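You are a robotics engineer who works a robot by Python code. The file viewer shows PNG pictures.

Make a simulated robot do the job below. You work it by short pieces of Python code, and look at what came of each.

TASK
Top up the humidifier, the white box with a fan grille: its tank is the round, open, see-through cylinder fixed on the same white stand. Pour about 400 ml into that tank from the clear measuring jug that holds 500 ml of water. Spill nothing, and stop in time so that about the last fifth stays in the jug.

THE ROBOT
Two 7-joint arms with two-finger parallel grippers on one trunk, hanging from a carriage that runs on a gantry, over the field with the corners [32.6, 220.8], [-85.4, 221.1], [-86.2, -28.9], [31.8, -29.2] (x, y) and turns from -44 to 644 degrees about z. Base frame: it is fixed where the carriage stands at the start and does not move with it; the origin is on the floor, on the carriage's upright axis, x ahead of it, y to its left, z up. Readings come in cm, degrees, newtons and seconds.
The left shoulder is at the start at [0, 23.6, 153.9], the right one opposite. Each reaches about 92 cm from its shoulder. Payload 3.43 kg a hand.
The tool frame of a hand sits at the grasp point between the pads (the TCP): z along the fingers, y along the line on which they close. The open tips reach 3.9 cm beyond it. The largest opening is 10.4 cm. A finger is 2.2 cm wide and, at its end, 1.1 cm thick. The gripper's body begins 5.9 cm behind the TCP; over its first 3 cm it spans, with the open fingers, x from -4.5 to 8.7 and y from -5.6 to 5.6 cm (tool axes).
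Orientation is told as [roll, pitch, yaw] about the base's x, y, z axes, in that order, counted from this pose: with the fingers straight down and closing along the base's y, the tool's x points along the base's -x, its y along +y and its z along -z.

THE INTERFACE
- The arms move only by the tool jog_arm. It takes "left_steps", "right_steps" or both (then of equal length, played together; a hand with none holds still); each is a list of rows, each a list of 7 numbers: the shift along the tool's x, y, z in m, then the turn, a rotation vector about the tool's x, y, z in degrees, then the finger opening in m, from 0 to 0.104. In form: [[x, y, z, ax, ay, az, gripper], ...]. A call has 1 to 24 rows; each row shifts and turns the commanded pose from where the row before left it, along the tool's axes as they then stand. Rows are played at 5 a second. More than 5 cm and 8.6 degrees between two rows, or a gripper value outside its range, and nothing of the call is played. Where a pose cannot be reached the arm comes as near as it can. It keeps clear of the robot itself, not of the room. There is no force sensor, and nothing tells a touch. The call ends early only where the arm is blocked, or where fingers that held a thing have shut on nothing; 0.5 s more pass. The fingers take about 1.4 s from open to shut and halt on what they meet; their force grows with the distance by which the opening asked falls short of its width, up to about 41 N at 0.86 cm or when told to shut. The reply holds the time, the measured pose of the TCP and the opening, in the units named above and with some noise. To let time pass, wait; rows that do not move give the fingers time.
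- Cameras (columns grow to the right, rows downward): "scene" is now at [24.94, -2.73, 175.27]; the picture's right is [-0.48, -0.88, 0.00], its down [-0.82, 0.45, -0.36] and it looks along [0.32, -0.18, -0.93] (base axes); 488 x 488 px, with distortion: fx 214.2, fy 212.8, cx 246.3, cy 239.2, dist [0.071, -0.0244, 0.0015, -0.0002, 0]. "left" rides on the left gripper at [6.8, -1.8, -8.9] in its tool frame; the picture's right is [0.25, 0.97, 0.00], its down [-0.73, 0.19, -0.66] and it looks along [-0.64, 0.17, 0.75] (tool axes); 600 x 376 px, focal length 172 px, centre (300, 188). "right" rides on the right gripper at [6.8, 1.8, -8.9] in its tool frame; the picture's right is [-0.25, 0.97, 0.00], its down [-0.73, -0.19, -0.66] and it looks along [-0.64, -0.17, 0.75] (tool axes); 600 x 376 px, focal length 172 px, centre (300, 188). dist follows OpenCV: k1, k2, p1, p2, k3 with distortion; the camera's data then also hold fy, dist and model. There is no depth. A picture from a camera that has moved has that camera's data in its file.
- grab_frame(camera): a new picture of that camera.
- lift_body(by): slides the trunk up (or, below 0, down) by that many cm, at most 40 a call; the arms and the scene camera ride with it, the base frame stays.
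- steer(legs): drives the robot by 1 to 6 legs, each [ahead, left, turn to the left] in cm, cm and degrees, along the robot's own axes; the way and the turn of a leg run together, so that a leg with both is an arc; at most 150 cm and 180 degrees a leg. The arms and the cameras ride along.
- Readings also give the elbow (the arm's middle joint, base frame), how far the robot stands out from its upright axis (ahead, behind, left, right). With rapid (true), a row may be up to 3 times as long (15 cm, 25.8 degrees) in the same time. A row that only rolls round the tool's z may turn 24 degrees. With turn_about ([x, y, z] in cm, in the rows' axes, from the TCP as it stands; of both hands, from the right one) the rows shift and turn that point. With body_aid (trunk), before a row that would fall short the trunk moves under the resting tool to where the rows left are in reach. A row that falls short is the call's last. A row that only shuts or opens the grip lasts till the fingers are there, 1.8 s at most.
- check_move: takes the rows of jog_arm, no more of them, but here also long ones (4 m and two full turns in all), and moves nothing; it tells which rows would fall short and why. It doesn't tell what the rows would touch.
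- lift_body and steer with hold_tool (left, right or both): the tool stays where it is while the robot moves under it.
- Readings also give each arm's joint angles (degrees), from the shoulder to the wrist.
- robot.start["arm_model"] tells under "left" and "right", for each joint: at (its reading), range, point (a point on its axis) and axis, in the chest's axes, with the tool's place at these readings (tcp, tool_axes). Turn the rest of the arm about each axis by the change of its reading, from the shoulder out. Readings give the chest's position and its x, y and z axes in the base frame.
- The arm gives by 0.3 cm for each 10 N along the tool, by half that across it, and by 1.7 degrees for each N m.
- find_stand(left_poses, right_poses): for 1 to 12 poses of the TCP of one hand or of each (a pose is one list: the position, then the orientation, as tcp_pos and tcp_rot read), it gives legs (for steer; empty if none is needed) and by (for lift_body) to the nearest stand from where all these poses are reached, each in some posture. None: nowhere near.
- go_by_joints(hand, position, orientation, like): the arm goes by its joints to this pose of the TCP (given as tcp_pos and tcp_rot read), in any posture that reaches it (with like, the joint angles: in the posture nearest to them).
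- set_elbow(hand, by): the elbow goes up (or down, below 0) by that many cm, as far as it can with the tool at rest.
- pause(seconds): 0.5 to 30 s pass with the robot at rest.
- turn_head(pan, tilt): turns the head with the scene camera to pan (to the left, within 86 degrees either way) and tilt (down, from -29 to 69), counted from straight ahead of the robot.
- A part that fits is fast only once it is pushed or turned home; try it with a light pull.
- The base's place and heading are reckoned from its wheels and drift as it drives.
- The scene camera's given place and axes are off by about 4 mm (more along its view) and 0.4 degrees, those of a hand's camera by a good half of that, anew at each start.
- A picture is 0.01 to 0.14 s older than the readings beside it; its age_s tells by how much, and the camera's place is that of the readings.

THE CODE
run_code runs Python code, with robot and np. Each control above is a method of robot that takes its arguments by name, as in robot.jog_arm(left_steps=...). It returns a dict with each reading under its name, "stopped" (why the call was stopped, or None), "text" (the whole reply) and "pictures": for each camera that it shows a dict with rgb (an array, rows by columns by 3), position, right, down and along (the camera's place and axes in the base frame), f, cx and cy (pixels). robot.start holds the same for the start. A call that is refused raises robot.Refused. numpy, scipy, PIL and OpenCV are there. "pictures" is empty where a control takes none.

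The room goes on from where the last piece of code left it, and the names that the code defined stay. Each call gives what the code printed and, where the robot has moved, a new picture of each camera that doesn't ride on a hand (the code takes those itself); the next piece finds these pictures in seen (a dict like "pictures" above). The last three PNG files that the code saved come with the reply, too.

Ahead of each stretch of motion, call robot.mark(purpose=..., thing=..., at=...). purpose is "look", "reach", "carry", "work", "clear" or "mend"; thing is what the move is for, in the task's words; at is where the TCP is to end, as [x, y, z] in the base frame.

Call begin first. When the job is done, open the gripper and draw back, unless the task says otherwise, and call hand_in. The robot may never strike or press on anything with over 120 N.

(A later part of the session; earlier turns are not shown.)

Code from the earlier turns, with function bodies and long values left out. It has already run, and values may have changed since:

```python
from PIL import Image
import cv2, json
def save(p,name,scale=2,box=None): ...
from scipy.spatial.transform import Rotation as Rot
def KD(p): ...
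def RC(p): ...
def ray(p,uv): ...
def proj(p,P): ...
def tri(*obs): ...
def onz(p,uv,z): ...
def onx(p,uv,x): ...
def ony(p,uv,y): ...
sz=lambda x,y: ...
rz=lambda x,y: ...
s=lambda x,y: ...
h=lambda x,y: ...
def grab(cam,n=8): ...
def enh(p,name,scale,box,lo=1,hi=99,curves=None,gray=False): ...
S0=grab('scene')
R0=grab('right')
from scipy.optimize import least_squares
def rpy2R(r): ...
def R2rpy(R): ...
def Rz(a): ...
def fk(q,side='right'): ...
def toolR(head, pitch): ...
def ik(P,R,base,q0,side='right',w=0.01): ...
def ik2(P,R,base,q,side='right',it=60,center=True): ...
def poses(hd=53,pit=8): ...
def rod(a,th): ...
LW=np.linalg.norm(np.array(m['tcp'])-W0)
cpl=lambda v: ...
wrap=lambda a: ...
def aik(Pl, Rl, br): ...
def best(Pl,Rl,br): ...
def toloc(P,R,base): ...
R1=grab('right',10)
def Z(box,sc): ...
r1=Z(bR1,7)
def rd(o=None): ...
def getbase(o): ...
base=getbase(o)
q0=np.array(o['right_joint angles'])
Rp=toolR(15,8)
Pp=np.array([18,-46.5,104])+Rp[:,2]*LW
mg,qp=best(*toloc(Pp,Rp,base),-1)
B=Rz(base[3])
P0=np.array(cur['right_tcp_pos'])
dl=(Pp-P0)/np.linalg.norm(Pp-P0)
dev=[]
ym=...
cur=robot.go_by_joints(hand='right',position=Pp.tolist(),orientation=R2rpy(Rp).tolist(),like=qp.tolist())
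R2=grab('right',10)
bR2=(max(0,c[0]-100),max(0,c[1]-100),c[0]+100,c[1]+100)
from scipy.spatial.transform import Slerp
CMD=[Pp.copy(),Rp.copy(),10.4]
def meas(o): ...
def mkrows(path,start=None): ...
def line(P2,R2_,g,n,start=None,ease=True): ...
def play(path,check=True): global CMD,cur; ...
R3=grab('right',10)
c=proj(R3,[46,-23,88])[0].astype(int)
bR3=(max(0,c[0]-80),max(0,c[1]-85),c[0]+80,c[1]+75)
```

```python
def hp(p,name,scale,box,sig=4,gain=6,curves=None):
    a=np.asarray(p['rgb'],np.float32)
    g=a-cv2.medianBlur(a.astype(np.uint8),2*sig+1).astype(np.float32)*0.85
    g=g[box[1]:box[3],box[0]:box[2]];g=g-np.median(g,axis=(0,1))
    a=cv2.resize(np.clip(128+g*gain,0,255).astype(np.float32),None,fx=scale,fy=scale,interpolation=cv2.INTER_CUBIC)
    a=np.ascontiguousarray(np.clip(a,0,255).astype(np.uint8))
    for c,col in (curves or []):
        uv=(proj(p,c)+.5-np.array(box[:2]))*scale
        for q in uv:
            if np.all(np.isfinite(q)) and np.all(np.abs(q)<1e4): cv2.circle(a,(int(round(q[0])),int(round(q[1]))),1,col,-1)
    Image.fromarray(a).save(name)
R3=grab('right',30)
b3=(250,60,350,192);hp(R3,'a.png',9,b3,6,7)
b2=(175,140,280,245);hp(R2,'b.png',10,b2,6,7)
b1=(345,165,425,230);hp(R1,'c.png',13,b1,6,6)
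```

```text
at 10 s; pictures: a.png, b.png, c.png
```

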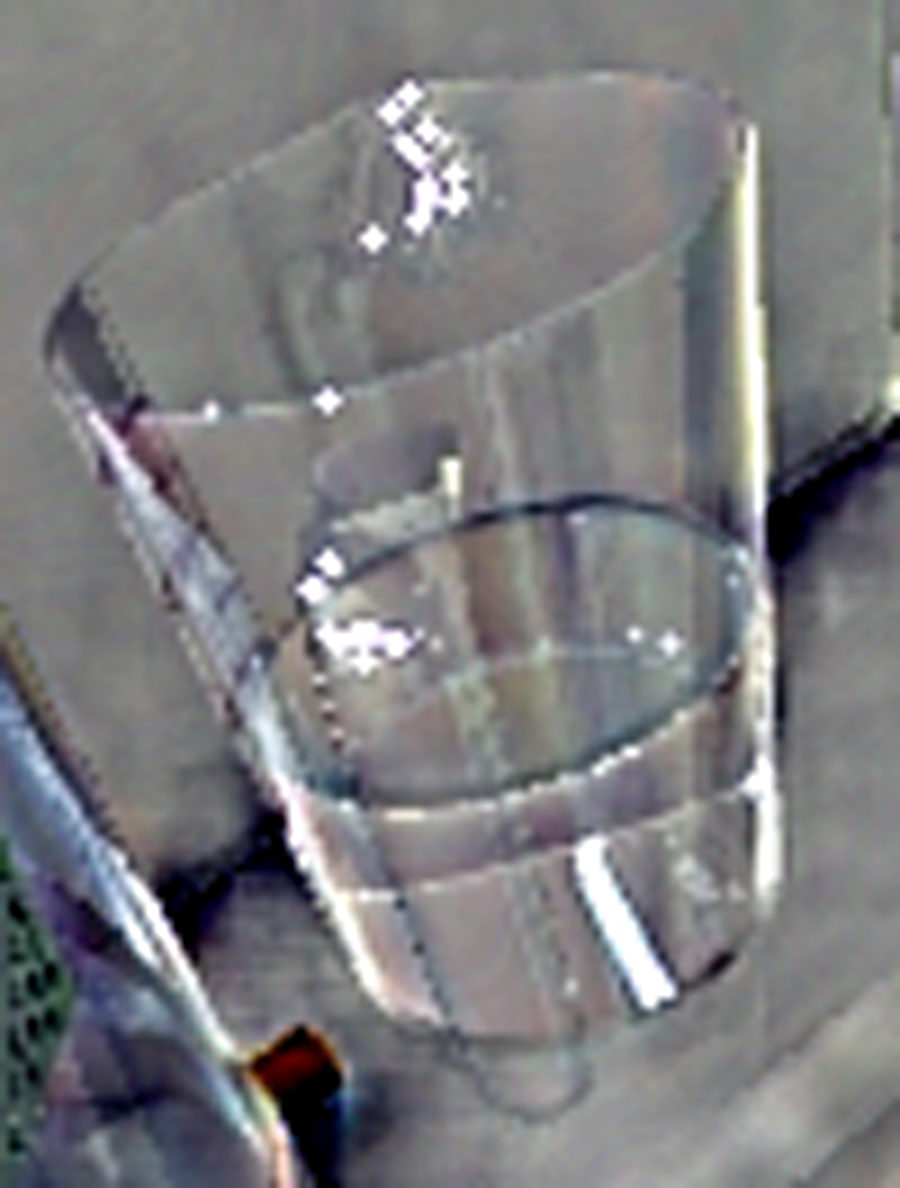

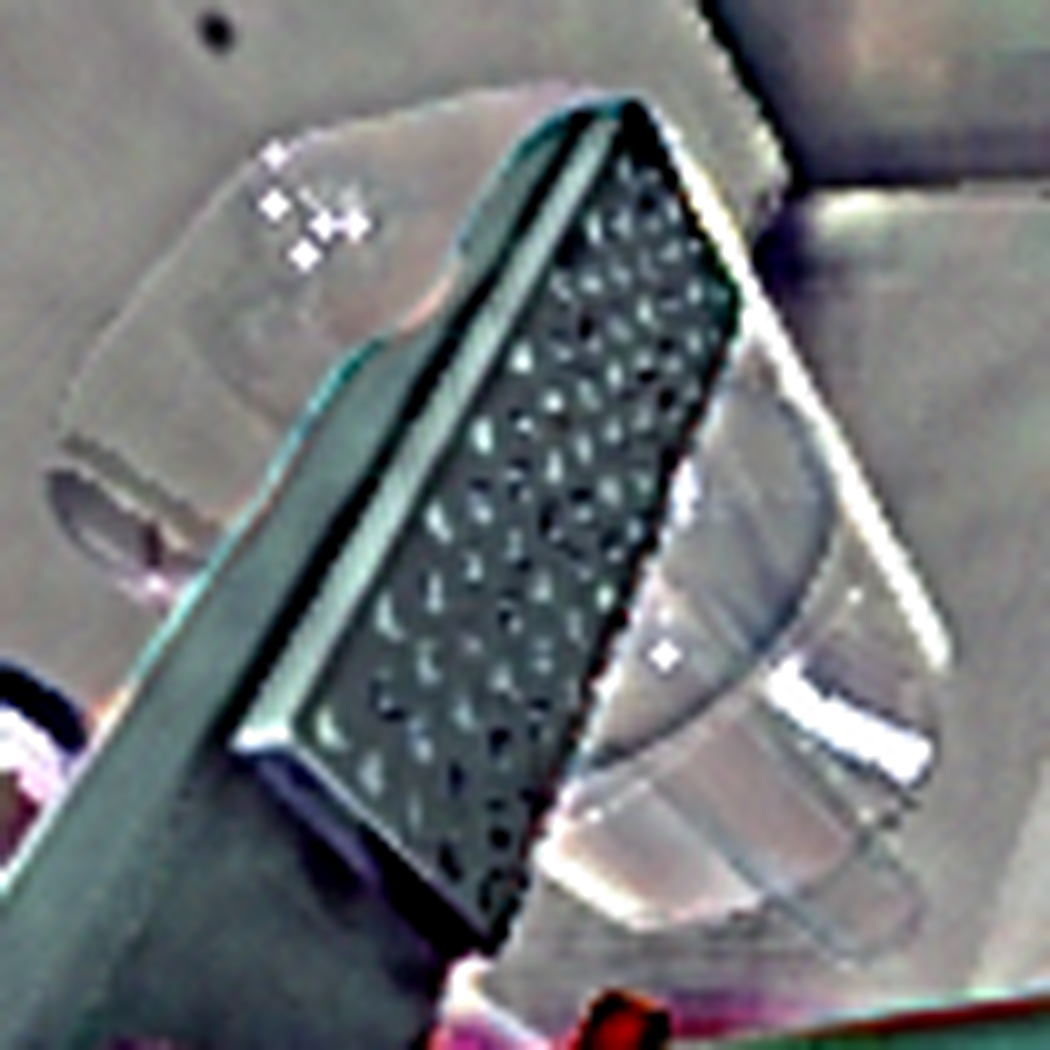

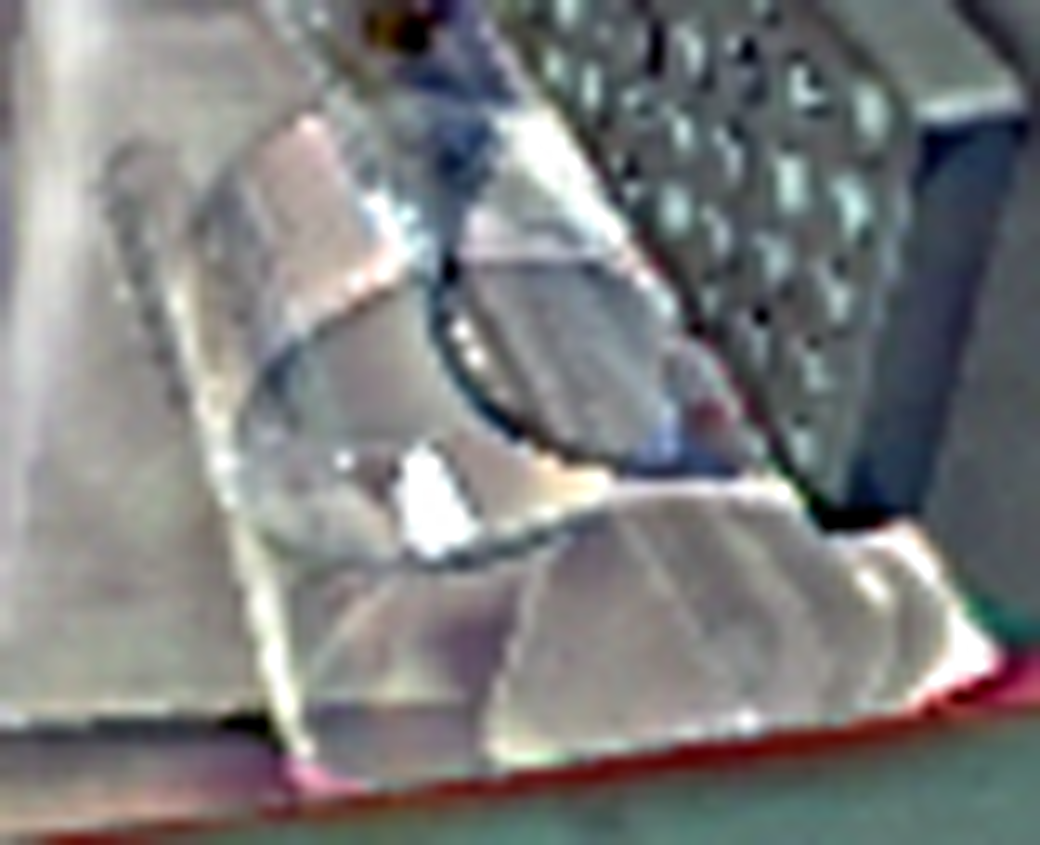

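```python
z3=Z(b3,9);z2=Z(b2,10);z1=Z(b1,13);z0=Z((320,120),12);r2=Z(bR2,6);r3=Z(bR3,7)
V={0:R0,1:R1,2:R2,3:R3};ZZ={0:z0,1:z1,2:z2,3:z3}
mk=lambda d:{k:np.array([ZZ[k](*u) for u in v]) for k,v in d.items()}
rimp=mk({3:[(45,345),(80,275),(150,222),(240,172),(560,75),(620,70),(690,85),(740,120),(725,195),(660,255),(580,305),(480,352),(400,385),(300,410),(200,417),(120,410)],
2:[(48,490),(60,420),(110,325),(180,240),(420,105),(480,88),(550,82),(70,550),(130,590)],
1:[(490,745),(500,670),(545,550),(600,500),(680,483),(770,487)],
0:[(350,585),(430,510),(540,440),(630,405),(460,845),(560,855),(680,835)]})
watp=mk({3:[(590,497),(500,510),(400,548),(310,610),(265,665),(660,510),(740,560),(745,640),(700,700),(600,765),(500,800),(400,808),(320,790)],
2:[(780,395),(820,470),(830,530),(800,610),(740,675),(660,738),(590,770)],
1:[(250,400),(290,345),(400,285),(520,260),(620,275),(430,568),(520,548),(320,560)],
0:[(303,470),(320,400),(380,335),(500,272),(345,592),(440,628),(540,618),(640,565),(700,490)]})
basp=mk({3:[(400,1030),(500,1048),(600,1030),(720,968),(765,920)],2:[(640,928),(720,920),(830,870),(915,800),(940,720)],1:[(195,225),(250,150),(310,115)],0:[(345,215),(430,175),(530,160)]})
tankp={0:np.array([rz(*u) for u in [(335,600),(400,440),(600,342),(730,380),(785,490),(520,775),(400,735)]]),
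1:np.array([z1(*u) for u in [(432,310),(470,400),(560,460),(650,478)]]),
2:np.array([r2(*u) for u in [(30,675),(110,622),(200,592),(280,587),(340,615)]]+[h(148,600),h(160,630)]),
3:np.array([h(*u) for u in [(267,298),(285,268),(320,246),(420,198),(455,192)]])}
feat={'FR':{0:rz(277,315),1:r1(478,113),3:h(480,483)},'FL':{0:rz(560,232),1:r1(755,92)},'BR':{0:rz(305,580),1:r1(436,347),3:h(579,407)},
'sp1':{2:r2(423,210),3:r3(531,100)},'sp2':{2:r2(546,168),3:r3(711,114)},'sp3':{1:r1(319,478),2:r2(1001,688),3:r3(908,1076)},
'led':{0:rz(897,577),2:r2(92,698),3:h(439,248)},'shb':{0:h(155,395),1:h(173,455)},'fs':{0:h(548,233),1:h(556,248)},'fs2':{0:h(193,117),1:h(170,50)}}
def corr(p,c):
    q=dict(p);Rc=RC(p);R_=Rc@Rot.from_rotvec(np.radians(c[3:6])).as_matrix()
    q['position']=p['position']+Rc@c[:3];q['right'],q['down'],q['along']=R_.T;return q
def rays(p,uv):
    K,D=KD(p);n=cv2.undistortPoints(np.array(uv,float).reshape(-1,1,2),K,D)[:,0];d=np.c_[n,np.ones(len(n))]@RC(p).T
    return np.array(p['position']),d/np.linalg.norm(d,axis=1)[:,None]
def circ(c,z,r_,n=360):
    a=np.linspace(0,2*np.pi,n);return np.c_[c[0]+r_*np.cos(a),c[1]+r_*np.sin(a),np.full(n,z)]
def cdist(p,C,uv):
    c=proj(p,C);a=c[:-1];d=c[1:]-a;ok=np.isfinite(d).all(1);a=a[ok];d=d[ok]
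    w=uv[:,None]-a[None];t=np.clip((w*d).sum(2)/((d*d).sum(1)+1e-12),0,1);e=w-t[...,None]*d;n=np.linalg.norm(e,axis=2);i=n.argmin(1);j=np.arange(len(uv))
    return n[j,i]*np.sign(e[j,i,0]*d[i,1]-e[j,i,1]*d[i,0])
def f(x):
    W={k:corr(v,x[:6]) for k,v in V.items()};r_=[x[:3]/.25*.5,x[3:6]/.25*.5]
    for pts,C in ((rimp,circ(x[6:8],x[8],x[9])),(watp,circ(x[6:8],x[10],x[11])),(basp,circ(x[6:8],x[12],x[13])),(tankp,circ(x[14:16],x[16],x[17]))):
        for k,uv in pts.items():r_.append(cdist(W[k],C,uv))
    for n,ob in feat.items():
        X,_=tri(*[(W[k],uv) for k,uv in ob.items()])
        for k,uv in ob.items():r_.append(proj(W[k],X)[0]-uv)
    return np.concatenate(r_)
so=least_squares(f,np.r_[np.zeros(6),47.5,-20.3,93,5.6,84.5,5,78,4.6,32.7,-21,94.5,5.9],loss='soft_l1',f_scale=.5,diff_step=None,x_scale=1)
x=so.x;CC=x[:6];print('cam',CC,'c',x[6:8],'rim',x[8:10],'water',x[10:12],'base',x[12:14],'tank',x[14:],'rms',np.sqrt((so.fun**2).mean()))
print('sd',np.sqrt(np.diag(np.linalg.inv(so.jac.T@so.jac)))*.4)
W={k:corr(v,CC) for k,v in V.items()}
for n,ob in feat.items():print(n,tri(*[(W[k],uv) for k,uv in ob.items()]))
print('spout',tri((W[3],z3(400,85)),(W[2],z2(272,150))))
print('handle low end',tri((W[3],z3(535,1075)),(W[2],z2(870,915)),(W[1],z1(140,175)),(W[0],z0(160,265))))
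print('handle low tip',tri((W[3],z3(550,1115)),(W[2],z2(900,945)),(W[1],z1(135,143)),(W[0],z0(160,232))))
```

```text
cam [ 0.06  0.22 -0.11 -0.33 -0.28 -0.45] c [ 47.76 -20.03] rim [92.39  6.02] water [84.55  5.16] base [78.04  5.01] tank [ 32.74 -21.21  94.96   5.99] rms 1.2382227149484737
sd [0.1  0.07 0.09 0.1  0.11 0.13 0.11 0.09 0.08 0.03 0.1  0.03 0.22 0.14 0.08 0.08 0.09 0.03]
FR (array([ 27.77, -26.23,  78.3 ]), [0.11, 0.06, 0.08])
FL (array([ 27.9 , -16.16,  77.87]), [0.05, 0.05])
BR (array([ 37.62, -26.41,  78.51]), [0.09, 0.11, 0.02])
sp1 (array([ 53.95, -13.14,  94.09]), [0.02, 0.02])
sp2 (array([ 59.38, -13.27,  91.95]), [0.0, 0.0])
sp3 (array([ 48.81, -29.21,  72.86]), [0.05, 0.09, 0.03])
led (array([37.25, -9.15, 89.49]), [0.49, 0.43, 0.9])
shb (array([ 27.8 , -74.04, 107.27]), [0.01, 0.01])
fs (array([ 54.57, -61.65,  -0.4 ]), [0.25, 0.25])
fs2 (array([  -2.97, -145.1 ,    8.74]), [0.22, 0.22])
spout (array([ 51.82, -14.99,  92.66]), [0.02, 0.02])
handle low end (array([ 42.04, -27.49,  81.68]), [0.07, 0.1, 0.04, 0.1])
handle low tip (array([ 42.13, -27.3 ,  80.21]), [0.12, 0.04, 0.12, 0.25])
at 10 s; pictures: none, as the robot has not moved
```

```python
for nm,pts,C in (('rim',rimp,circ(x[6:8],x[8],x[9])),('wat',watp,circ(x[6:8],x[10],x[11])),('bas',basp,circ(x[6:8],x[12],x[13])),('tank',tankp,circ(x[14:16],x[16],x[17]))):
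    for k,uv in pts.items():print(nm,k,cdist(W[k],C,uv))
tankp[2]=tankp[2][:5];del feat['led'][3]
so=least_squares(f,x,loss='soft_l1',f_scale=.5)
x=so.x;CC=x[:6];print('cam',CC,'c',x[6:8],'rim',x[8:10],'water',x[10:12],'base',x[12:14],'tank',x[14:],'rms',np.sqrt((so.fun**2).mean()))
W={k:corr(v,CC) for k,v in V.items()};XJ=x.copy()
JC=x[6:8];SP=tri((W[3],z3(400,85)),(W[2],z2(272,150)))[0]
HL=tri((W[3],z3(535,1075)),(W[2],z2(870,915)),(W[1],z1(140,175)),(W[0],z0(160,265)))[0]
HD=np.degrees(np.arctan2(*(JC-HL[:2])[::-1]));print(SP,HL,HD,np.linalg.norm(JC-HL[:2]),np.degrees(np.arctan2(*(SP[:2]-JC)[::-1])),np.linalg.norm(SP[:2]-JC))
def J2W(P): return np.atleast_2d(P)@Rz(HD).T+[JC[0],JC[1],0]
def seg(a,b,n=25): return np.linspace(a,b,n)
cv=[(J2W(np.r_[seg([-5.7,k,90.5],[-9.4,k,90.5],10),seg([-9.4,k,90.5],[-9.4,k,80.5])]),(255,0,0)) for k in (-1,1)]+[(circ(JC,x[8],x[9],80),(0,0,255)),(circ(JC,x[10],x[11],80),(0,0,255)),(circ(JC,x[12],x[13],80),(0,0,255))]
hp(W[3],'a.png',9,b3,6,7,cv);hp(W[0],'b.png',14,(325,125,390,195),6,8,cv);hp(W[1],'c.png',13,b1,6,6,cv)
```

```text
rim 3 [ 0.16 -0.44 -0.1   0.03 -0.23 -0.46  0.26  0.51  0.1   0.13  0.1  -0.01 -0.56 -0.58  0.01  0.33]
rim 2 [ 0.47  0.61  0.15 -0.68 -0.23 -0.28 -0.08 -0.23 -1.26]
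rim 1 [ 8.93 10.17  2.86  0.1  -0.58 -0.82]
rim 0 [-0.53  0.51  0.2  -0.61  0.12  0.13 -0.3 ]
wat 3 [-0.78 -0.51 -0.12  0.18  0.08 -0.17 -0.16 -0.41 -0.31 -0.19 -0.33 -0.1   0.29]
wat 2 [-0.53  1.22  0.18 -0.18  0.34  0.12  0.1 ]
wat 1 [ 0.17 -0.15  0.23  0.17  0.07  0.31  0.25  0.22]
wat 0 [ 0.17 -0.43 -0.09 -0.18 -0.11  0.13  0.22  0.39  0.8 ]
bas 3 [-1.53 -0.6   0.04 -0.15 -0.63]
bas 2 [-0.47  0.43  0.5  -0.73  0.35]
bas 1 [0.81 0.16 0.14]
bas 0 [0.66 1.05 0.27]
tank 0 [-0.09 -0.77  0.36  0.32 -0.05  0.04  1.17]
tank 1 [0.53 0.38 0.15 0.16]
tank 2 [ 0.05 -0.73 -0.09 -0.14 -1.07 -0.04  0.15]
tank 3 [-0.77 -1.49  1.03  0.9   0.18]
cam [-0.    0.22 -0.11 -0.33 -0.22 -0.41] c [ 47.76 -20.03] rim [92.39  6.01] water [84.56  5.15] base [78.04  5.  ] tank [ 32.72 -21.23  94.98   6.  ] rms 1.1607528502861721
[ 51.82 -14.99  92.67] [ 42.03 -27.49  81.72] 52.48361169601167 9.408565326027745 51.12628532900399 6.472209911060037
at 10 s; pictures: a.png, b.png, c.png
```

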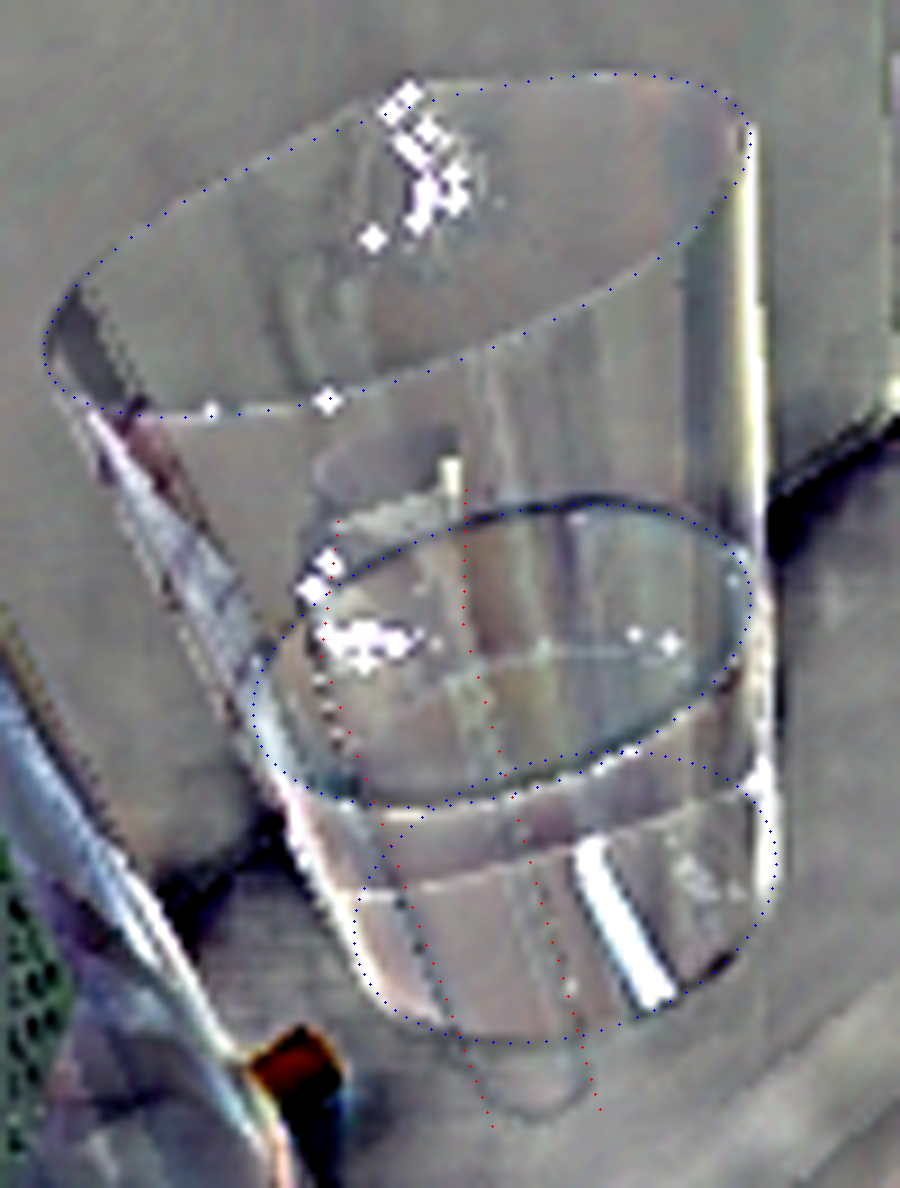

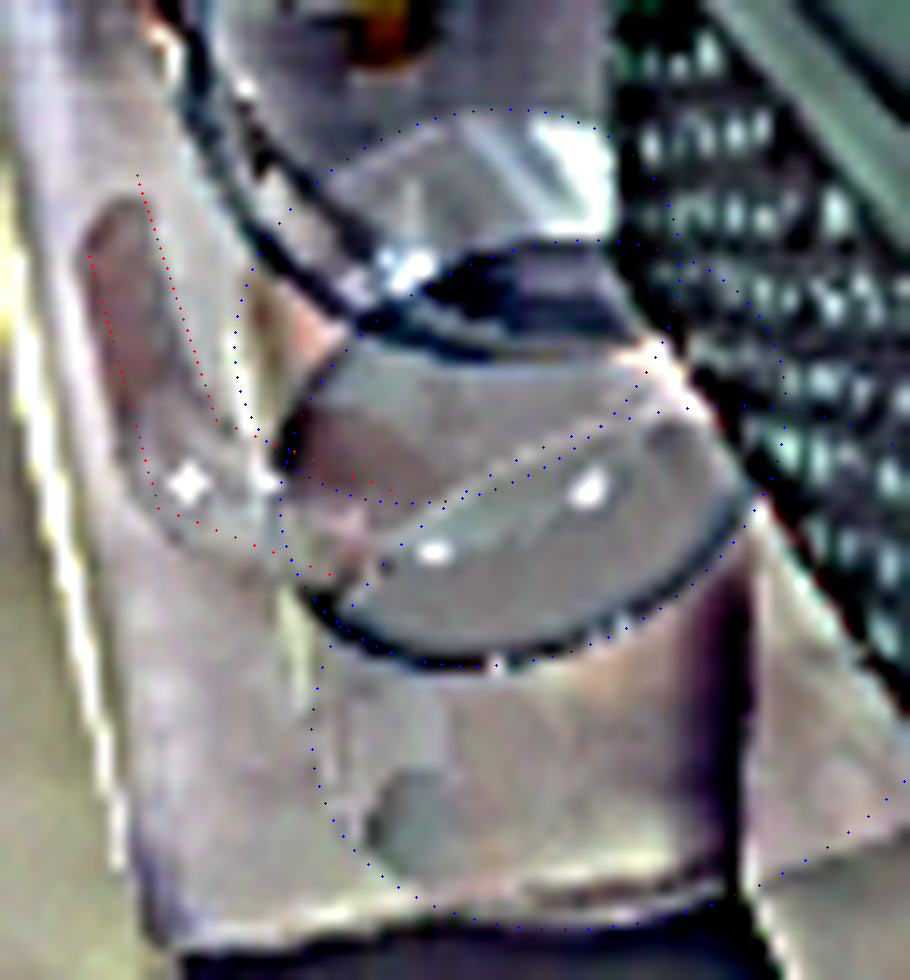

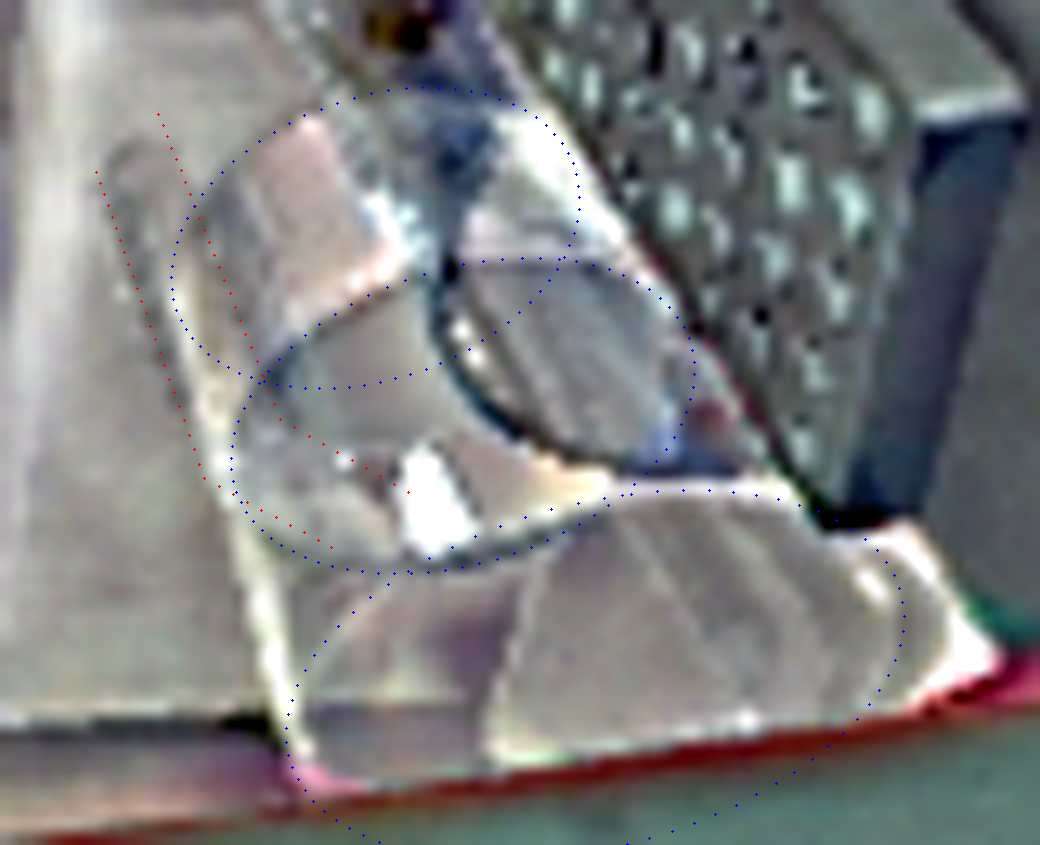

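```python
def W2J(P): return (np.atleast_2d(P)-[JC[0],JC[1],0])@Rz(HD)
def onJ(p,uv,axis,val):
    o,d=ray(p,uv);o=W2J(o)[0];d=d@Rz(HD);return o+d*(val-o[axis])/d[axis]
for uv in [(390,428),(318,470),(457,430),(395,500)]:print('attach',uv,onJ(W[3],z3(*uv),0,-5.85))
zb=Z((325,125),14)
for uv in [(85,260),(110,420),(135,490),(180,545),(260,592)]:print('outer edge',onJ(W[0],zb(*uv),1,-.9))
for uv in [(145,220),(180,360),(215,430),(250,450)]:print('inner edge',onJ(W[0],zb(*uv),1,.9))
print('glint R0',onJ(W[0],zb(188,483),1,0))
Pm,Rm=meas(cur)
def intool(p,uv,y):
    o,d=ray(p,uv);o=Rm.T@(o-Pm);d=Rm.T@d;return o+d*(y-o[1])/d[1]
for uv in [(715,246),(716,296),(795,368),(782,425)]:print('pad',intool(W[3],h(*uv),4.27))
for uv in [(497,302),(514,337),(433,433),(470,477)]:print('pad',intool(W[3],h(*uv),-4.27))
def vol(th,lip=(6.4,14.4),rb=4.72,rt=5.8,zb=.25,H=14.4,d=0):
    z=np.linspace(zb,H,600);r_=rb+(rt-rb)*(z-zb)/(H-zb);t=np.radians(th)
    x0=lip[0]-((lip[1]-z)*np.cos(t)+d)/np.sin(t);u=np.clip(x0/r_,-1,1)
    return np.trapezoid(r_**2*(np.arccos(u)-u*np.sqrt(1-u*u)),z)
for th in range(46,82,2):print(th,round(vol(th)),round(vol(th,lip=(5.8,14.4))))
hp(W[0],'b.png',25,(326,135,362,177),6,9)
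hp(S0,'a.png',25,(250,235,290,270),8,5,cv)
```

```text
attach (390, 428) [-5.85 -0.19 91.72]
attach (318, 470) [-5.85  1.02 91.39]
attach (457, 430) [-5.85 -1.12 91.46]
attach (395, 500) [-5.85  0.04 90.68]
outer edge [-9.64 -0.9  81.06]
outer edge [-10.09  -0.9   87.99]
outer edge [-9.93 -0.9  90.38]
outer edge [-9.23 -0.9  91.78]
outer edge [-7.67 -0.9  92.38]
inner edge [-9.46  0.9  82.44]
inner edge [-9.7   0.9  88.38]
inner edge [-9.39  0.9  90.68]
inner edge [-8.71  0.9  90.92]
glint R0 [-9.5  0.  91.2]
pad [1.16 4.27 2.85]
pad [-0.95  4.27  3.02]
pad [ 1.24  4.27 -3.97]
pad [-0.84  4.27 -3.76]
pad [ 0.97 -4.27  2.94]
pad [-0.73 -4.27  2.86]
pad [ 1.04 -4.27 -3.83]
pad [-0.91 -4.27 -3.9 ]
46 612 668
48 573 632
50 531 593
52 486 552
54 439 508
56 393 463
58 348 418
60 304 373
62 263 331
64 224 290
66 187 250
68 153 213
70 121 178
72 92 145
74 66 115
76 43 87
78 24 61
80 10 39
at 10 s; pictures: b.png, a.png
```

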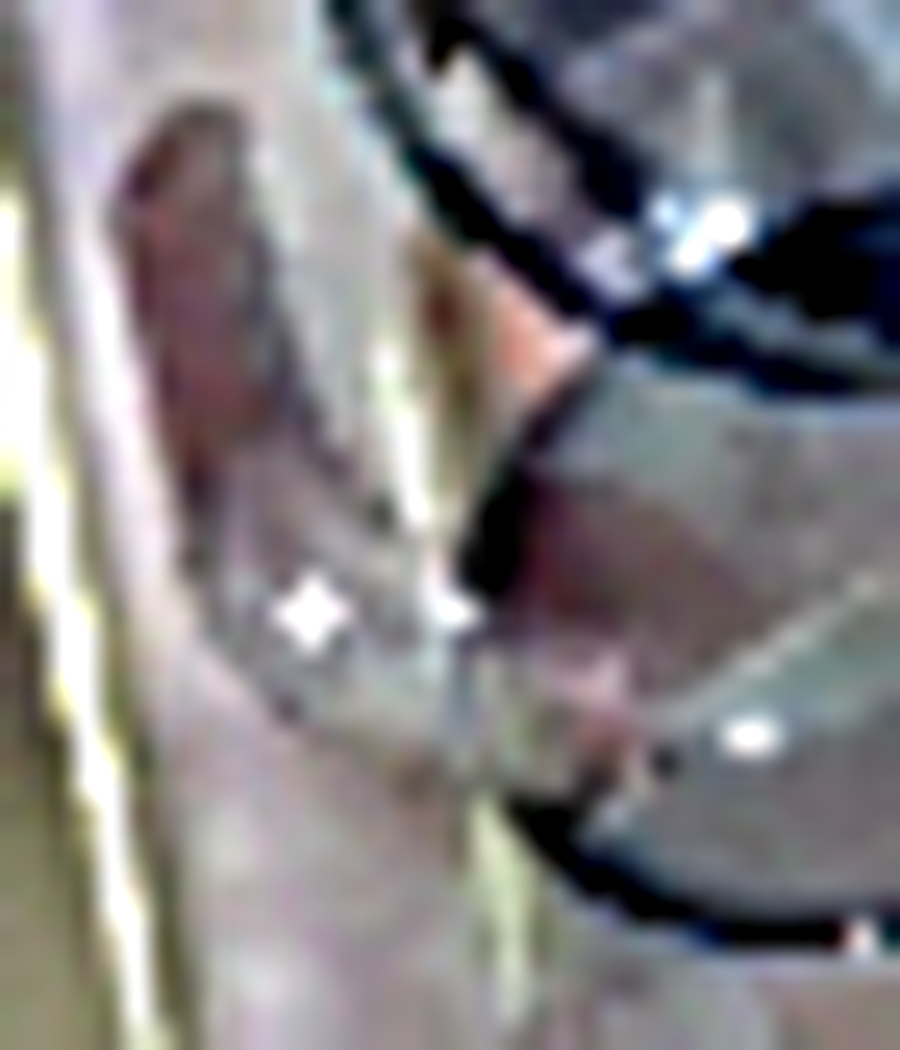

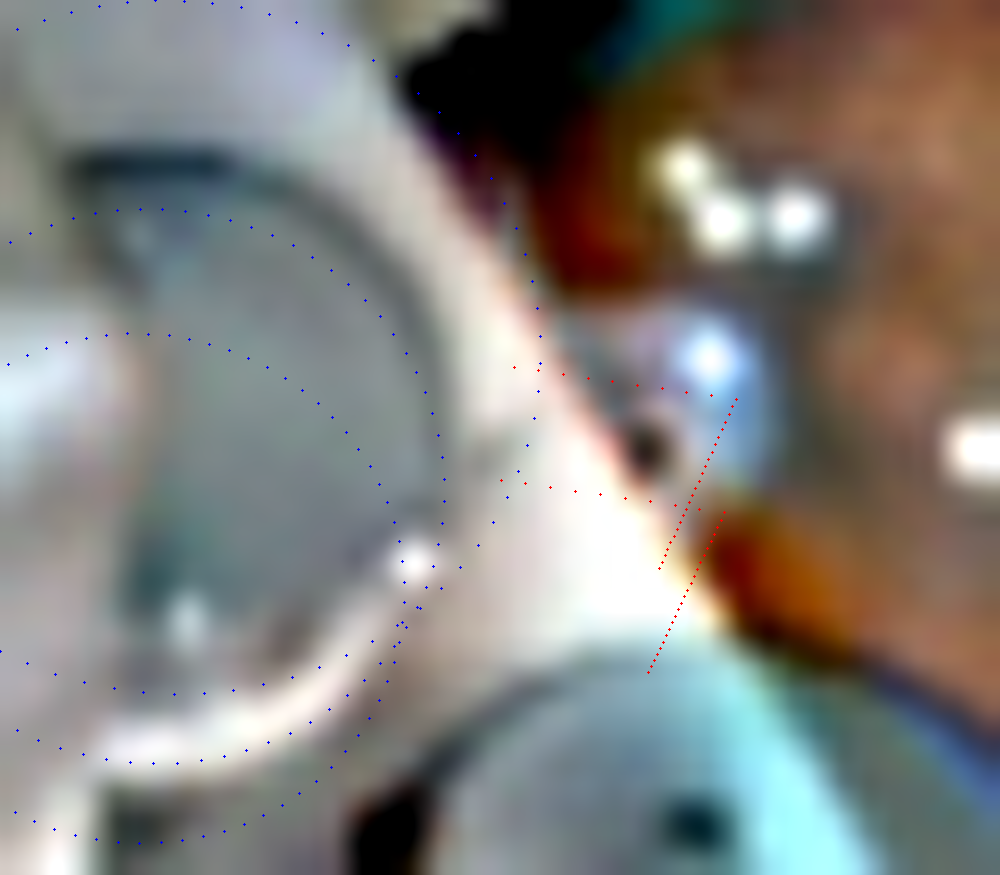

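```python
HD=52.3
PG=J2W([-9.75,0,90.55])[0];RG=toolR(HD,0);print(PG,best(*toloc(PG,RG,base),-1))
def bez(ctrl,u):
    c=np.array(ctrl,float)
    while len(c)>1:c=c[:-1]*(1-u)+c[1:]*u
    return c[0]
sm=lambda u:(lambda v:3*v*v-2*v**3)(np.clip(u,0,1))
sl=Slerp([0,1],Rot.from_matrix([CMD[1],RG]));path=[]
for u in np.arange(1,11)/10:
    v=.35*u+.65*sm(u)
    path.append((bez([CMD[0],J2W([-17,0,90.55])[0],J2W([-14,0,90.55])[0],PG],v),sl(sm(v*1.5)).as_matrix(),8.5-3.5*min(1,u*2)))
robot.mark(purpose='reach',thing='clear measuring jug',at=PG.tolist())
play(path)
R4=corr(grab('right',16),CC)
hl=np.r_[seg([-5.9,0,91.25],[-8.6,0,91.25],8),seg([-8.6,0,91.25],[-9.7,0,90],5),seg([-9.7,0,90],[-9.4,0,81],20)]
cv=[(J2W(hl+[0,k,0]),(255,0,0)) for k in (-1,1)]+[(circ(JC,x[8],x[9],120),(0,0,255)),(circ(JC,x[10],x[11],80),(0,0,255)),(circ(JC,x[12],x[13],80),(0,0,255))]
b4=(190,30,400,240);save(R4,'a.png',2);hp(R4,'b.png',6,b4,8,6,cv)
```

```text
[ 41.79 -27.74  90.55] (np.float64(29.122638158520857), array([ 21.62,  12.  ,   3.12,  36.16, 130.85, -82.87,  72.06]))
check: every row is in reach
t 12.9 stopped None P [ 41.77 -27.79  90.55] err [-0.02 -0.05  0.  ] [ 0.   -0.06  0.08] gap 5.04 [21.6, 13.3, 0.3, 38.1, 130.5, -82.8, 72.6] chest [-12.89, -13.8, 147.43]
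at 13 s; pictures: scene, a.png, b.png
```

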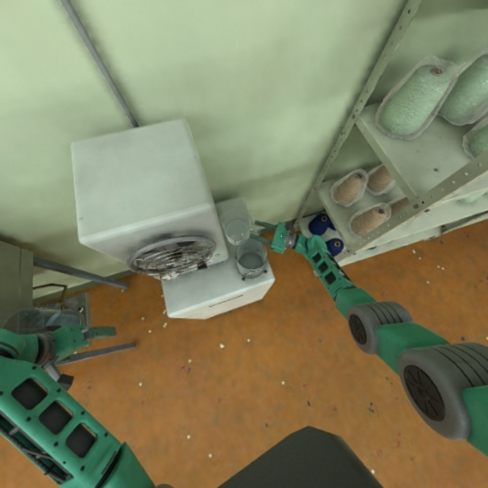

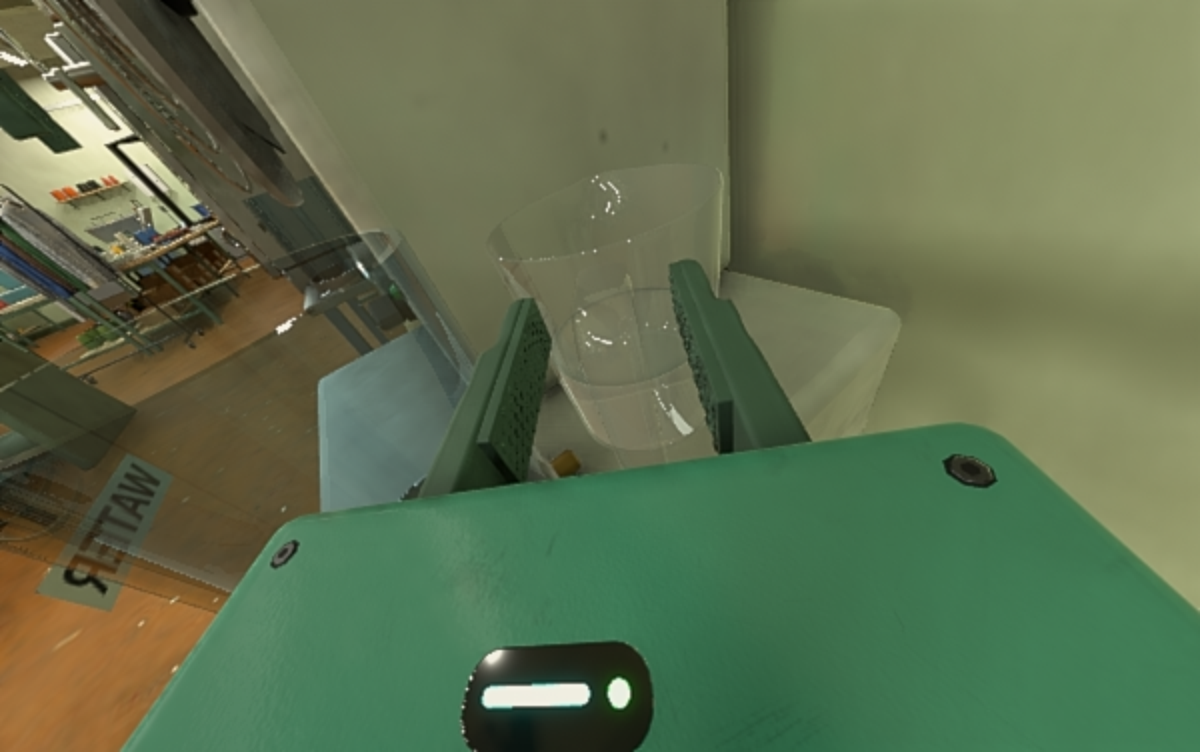

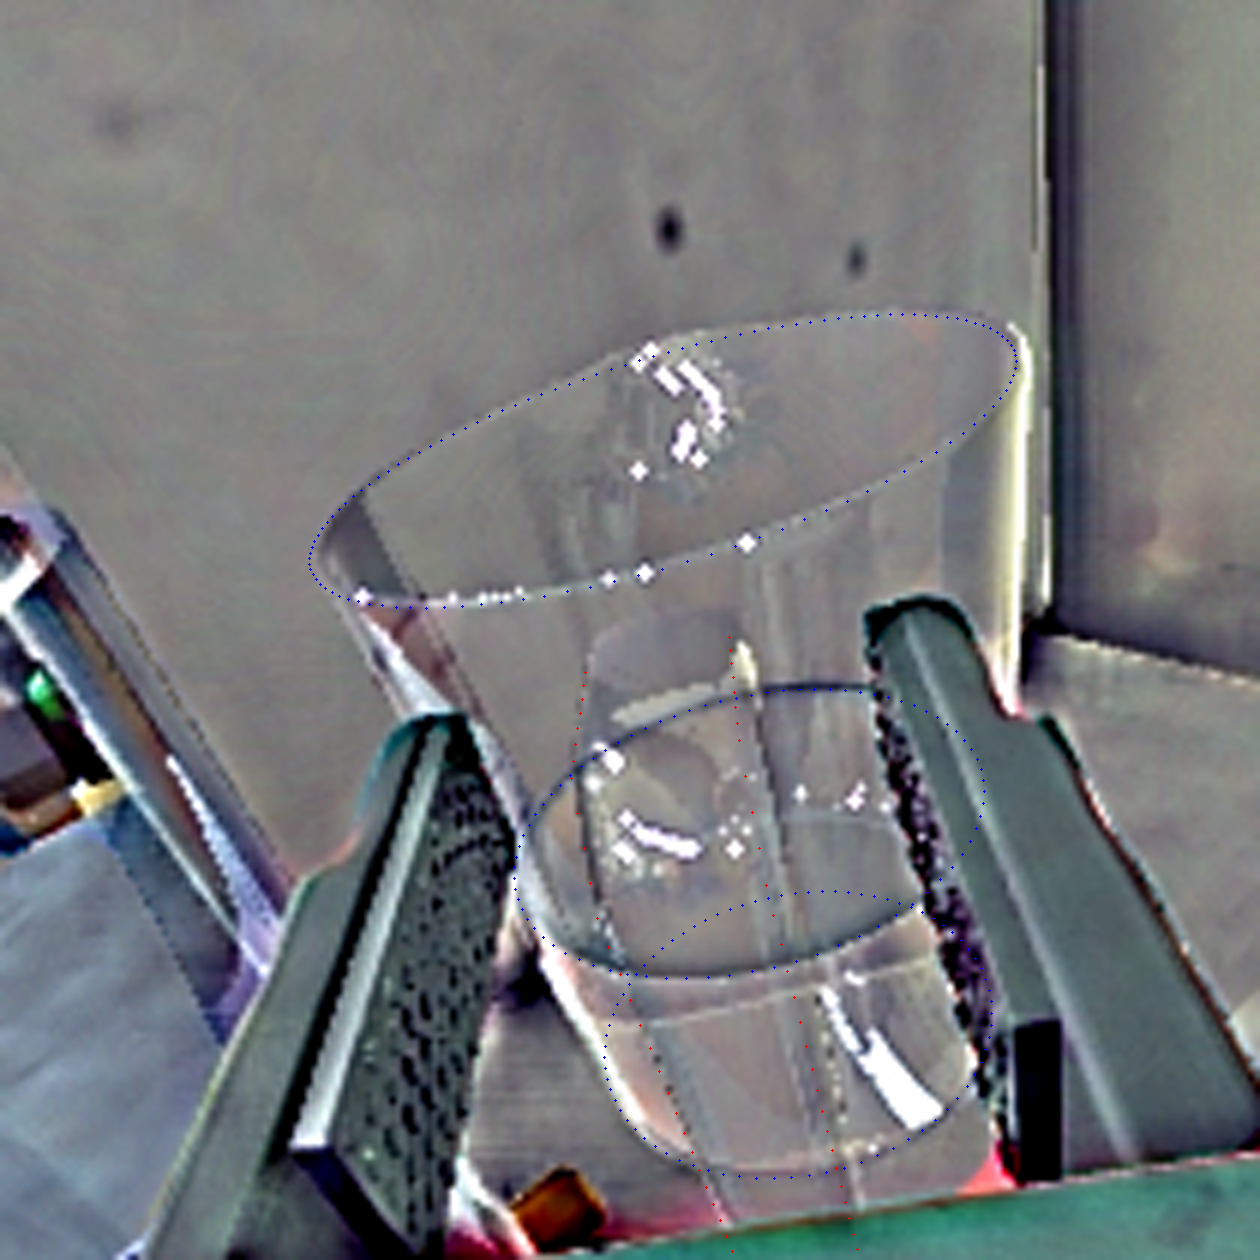

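```python
Lbase=grab('left',30);Sbase=grab('scene',20)
play([(PG,RG,0.)],check=False)
R5=corr(grab('right',8),CC);G0=meas(cur)
cv=[(circ(JC,x[8],x[9],120),(0,0,255)),(circ(JC,x[10],x[11],80),(0,0,255)),(circ(JC,x[12],x[13],80),(0,0,255))]
hp(R5,'a.png',5,b4,8,6,cv)
if 1.5<cur['right_finger_gap']<2.6:
    robot.mark(purpose='carry',thing='clear measuring jug',at=[33.5,-36,110])
    play(line(PG+[0,-.3,3],RG,0,5,start=(PG,RG,0)))
    R6=corr(grab('right',8),CC);Pm,Rm=meas(cur)
    mv=lambda C:(C-G0[0])@G0[1]@Rm.T+Pm
    hp(R6,'b.png',5,b4,8,6,[(mv(c),k) for c,k in cv])
```

```text
t 14.3 stopped None P [ 41.78 -27.79  90.55] err [-0.01 -0.05  0.  ] [-0.   -0.22  0.2 ] gap 2.18 [21.6, 13.2, 0.4, 38.2, 130.4, -82.6, 72.7] chest [-12.89, -13.8, 147.43]
check: every row is in reach
t 16.2 stopped None P [ 41.65 -28.07  93.47] err [-0.14 -0.03 -0.08] [ 0.2  -0.2  -0.22] gap 2.18 [22.2, 5.2, 5.5, 48.3, 126.7, -80.9, 79.3] chest [-12.93, -13.79, 147.43]
at 16 s; pictures: scene, a.png, b.png
```

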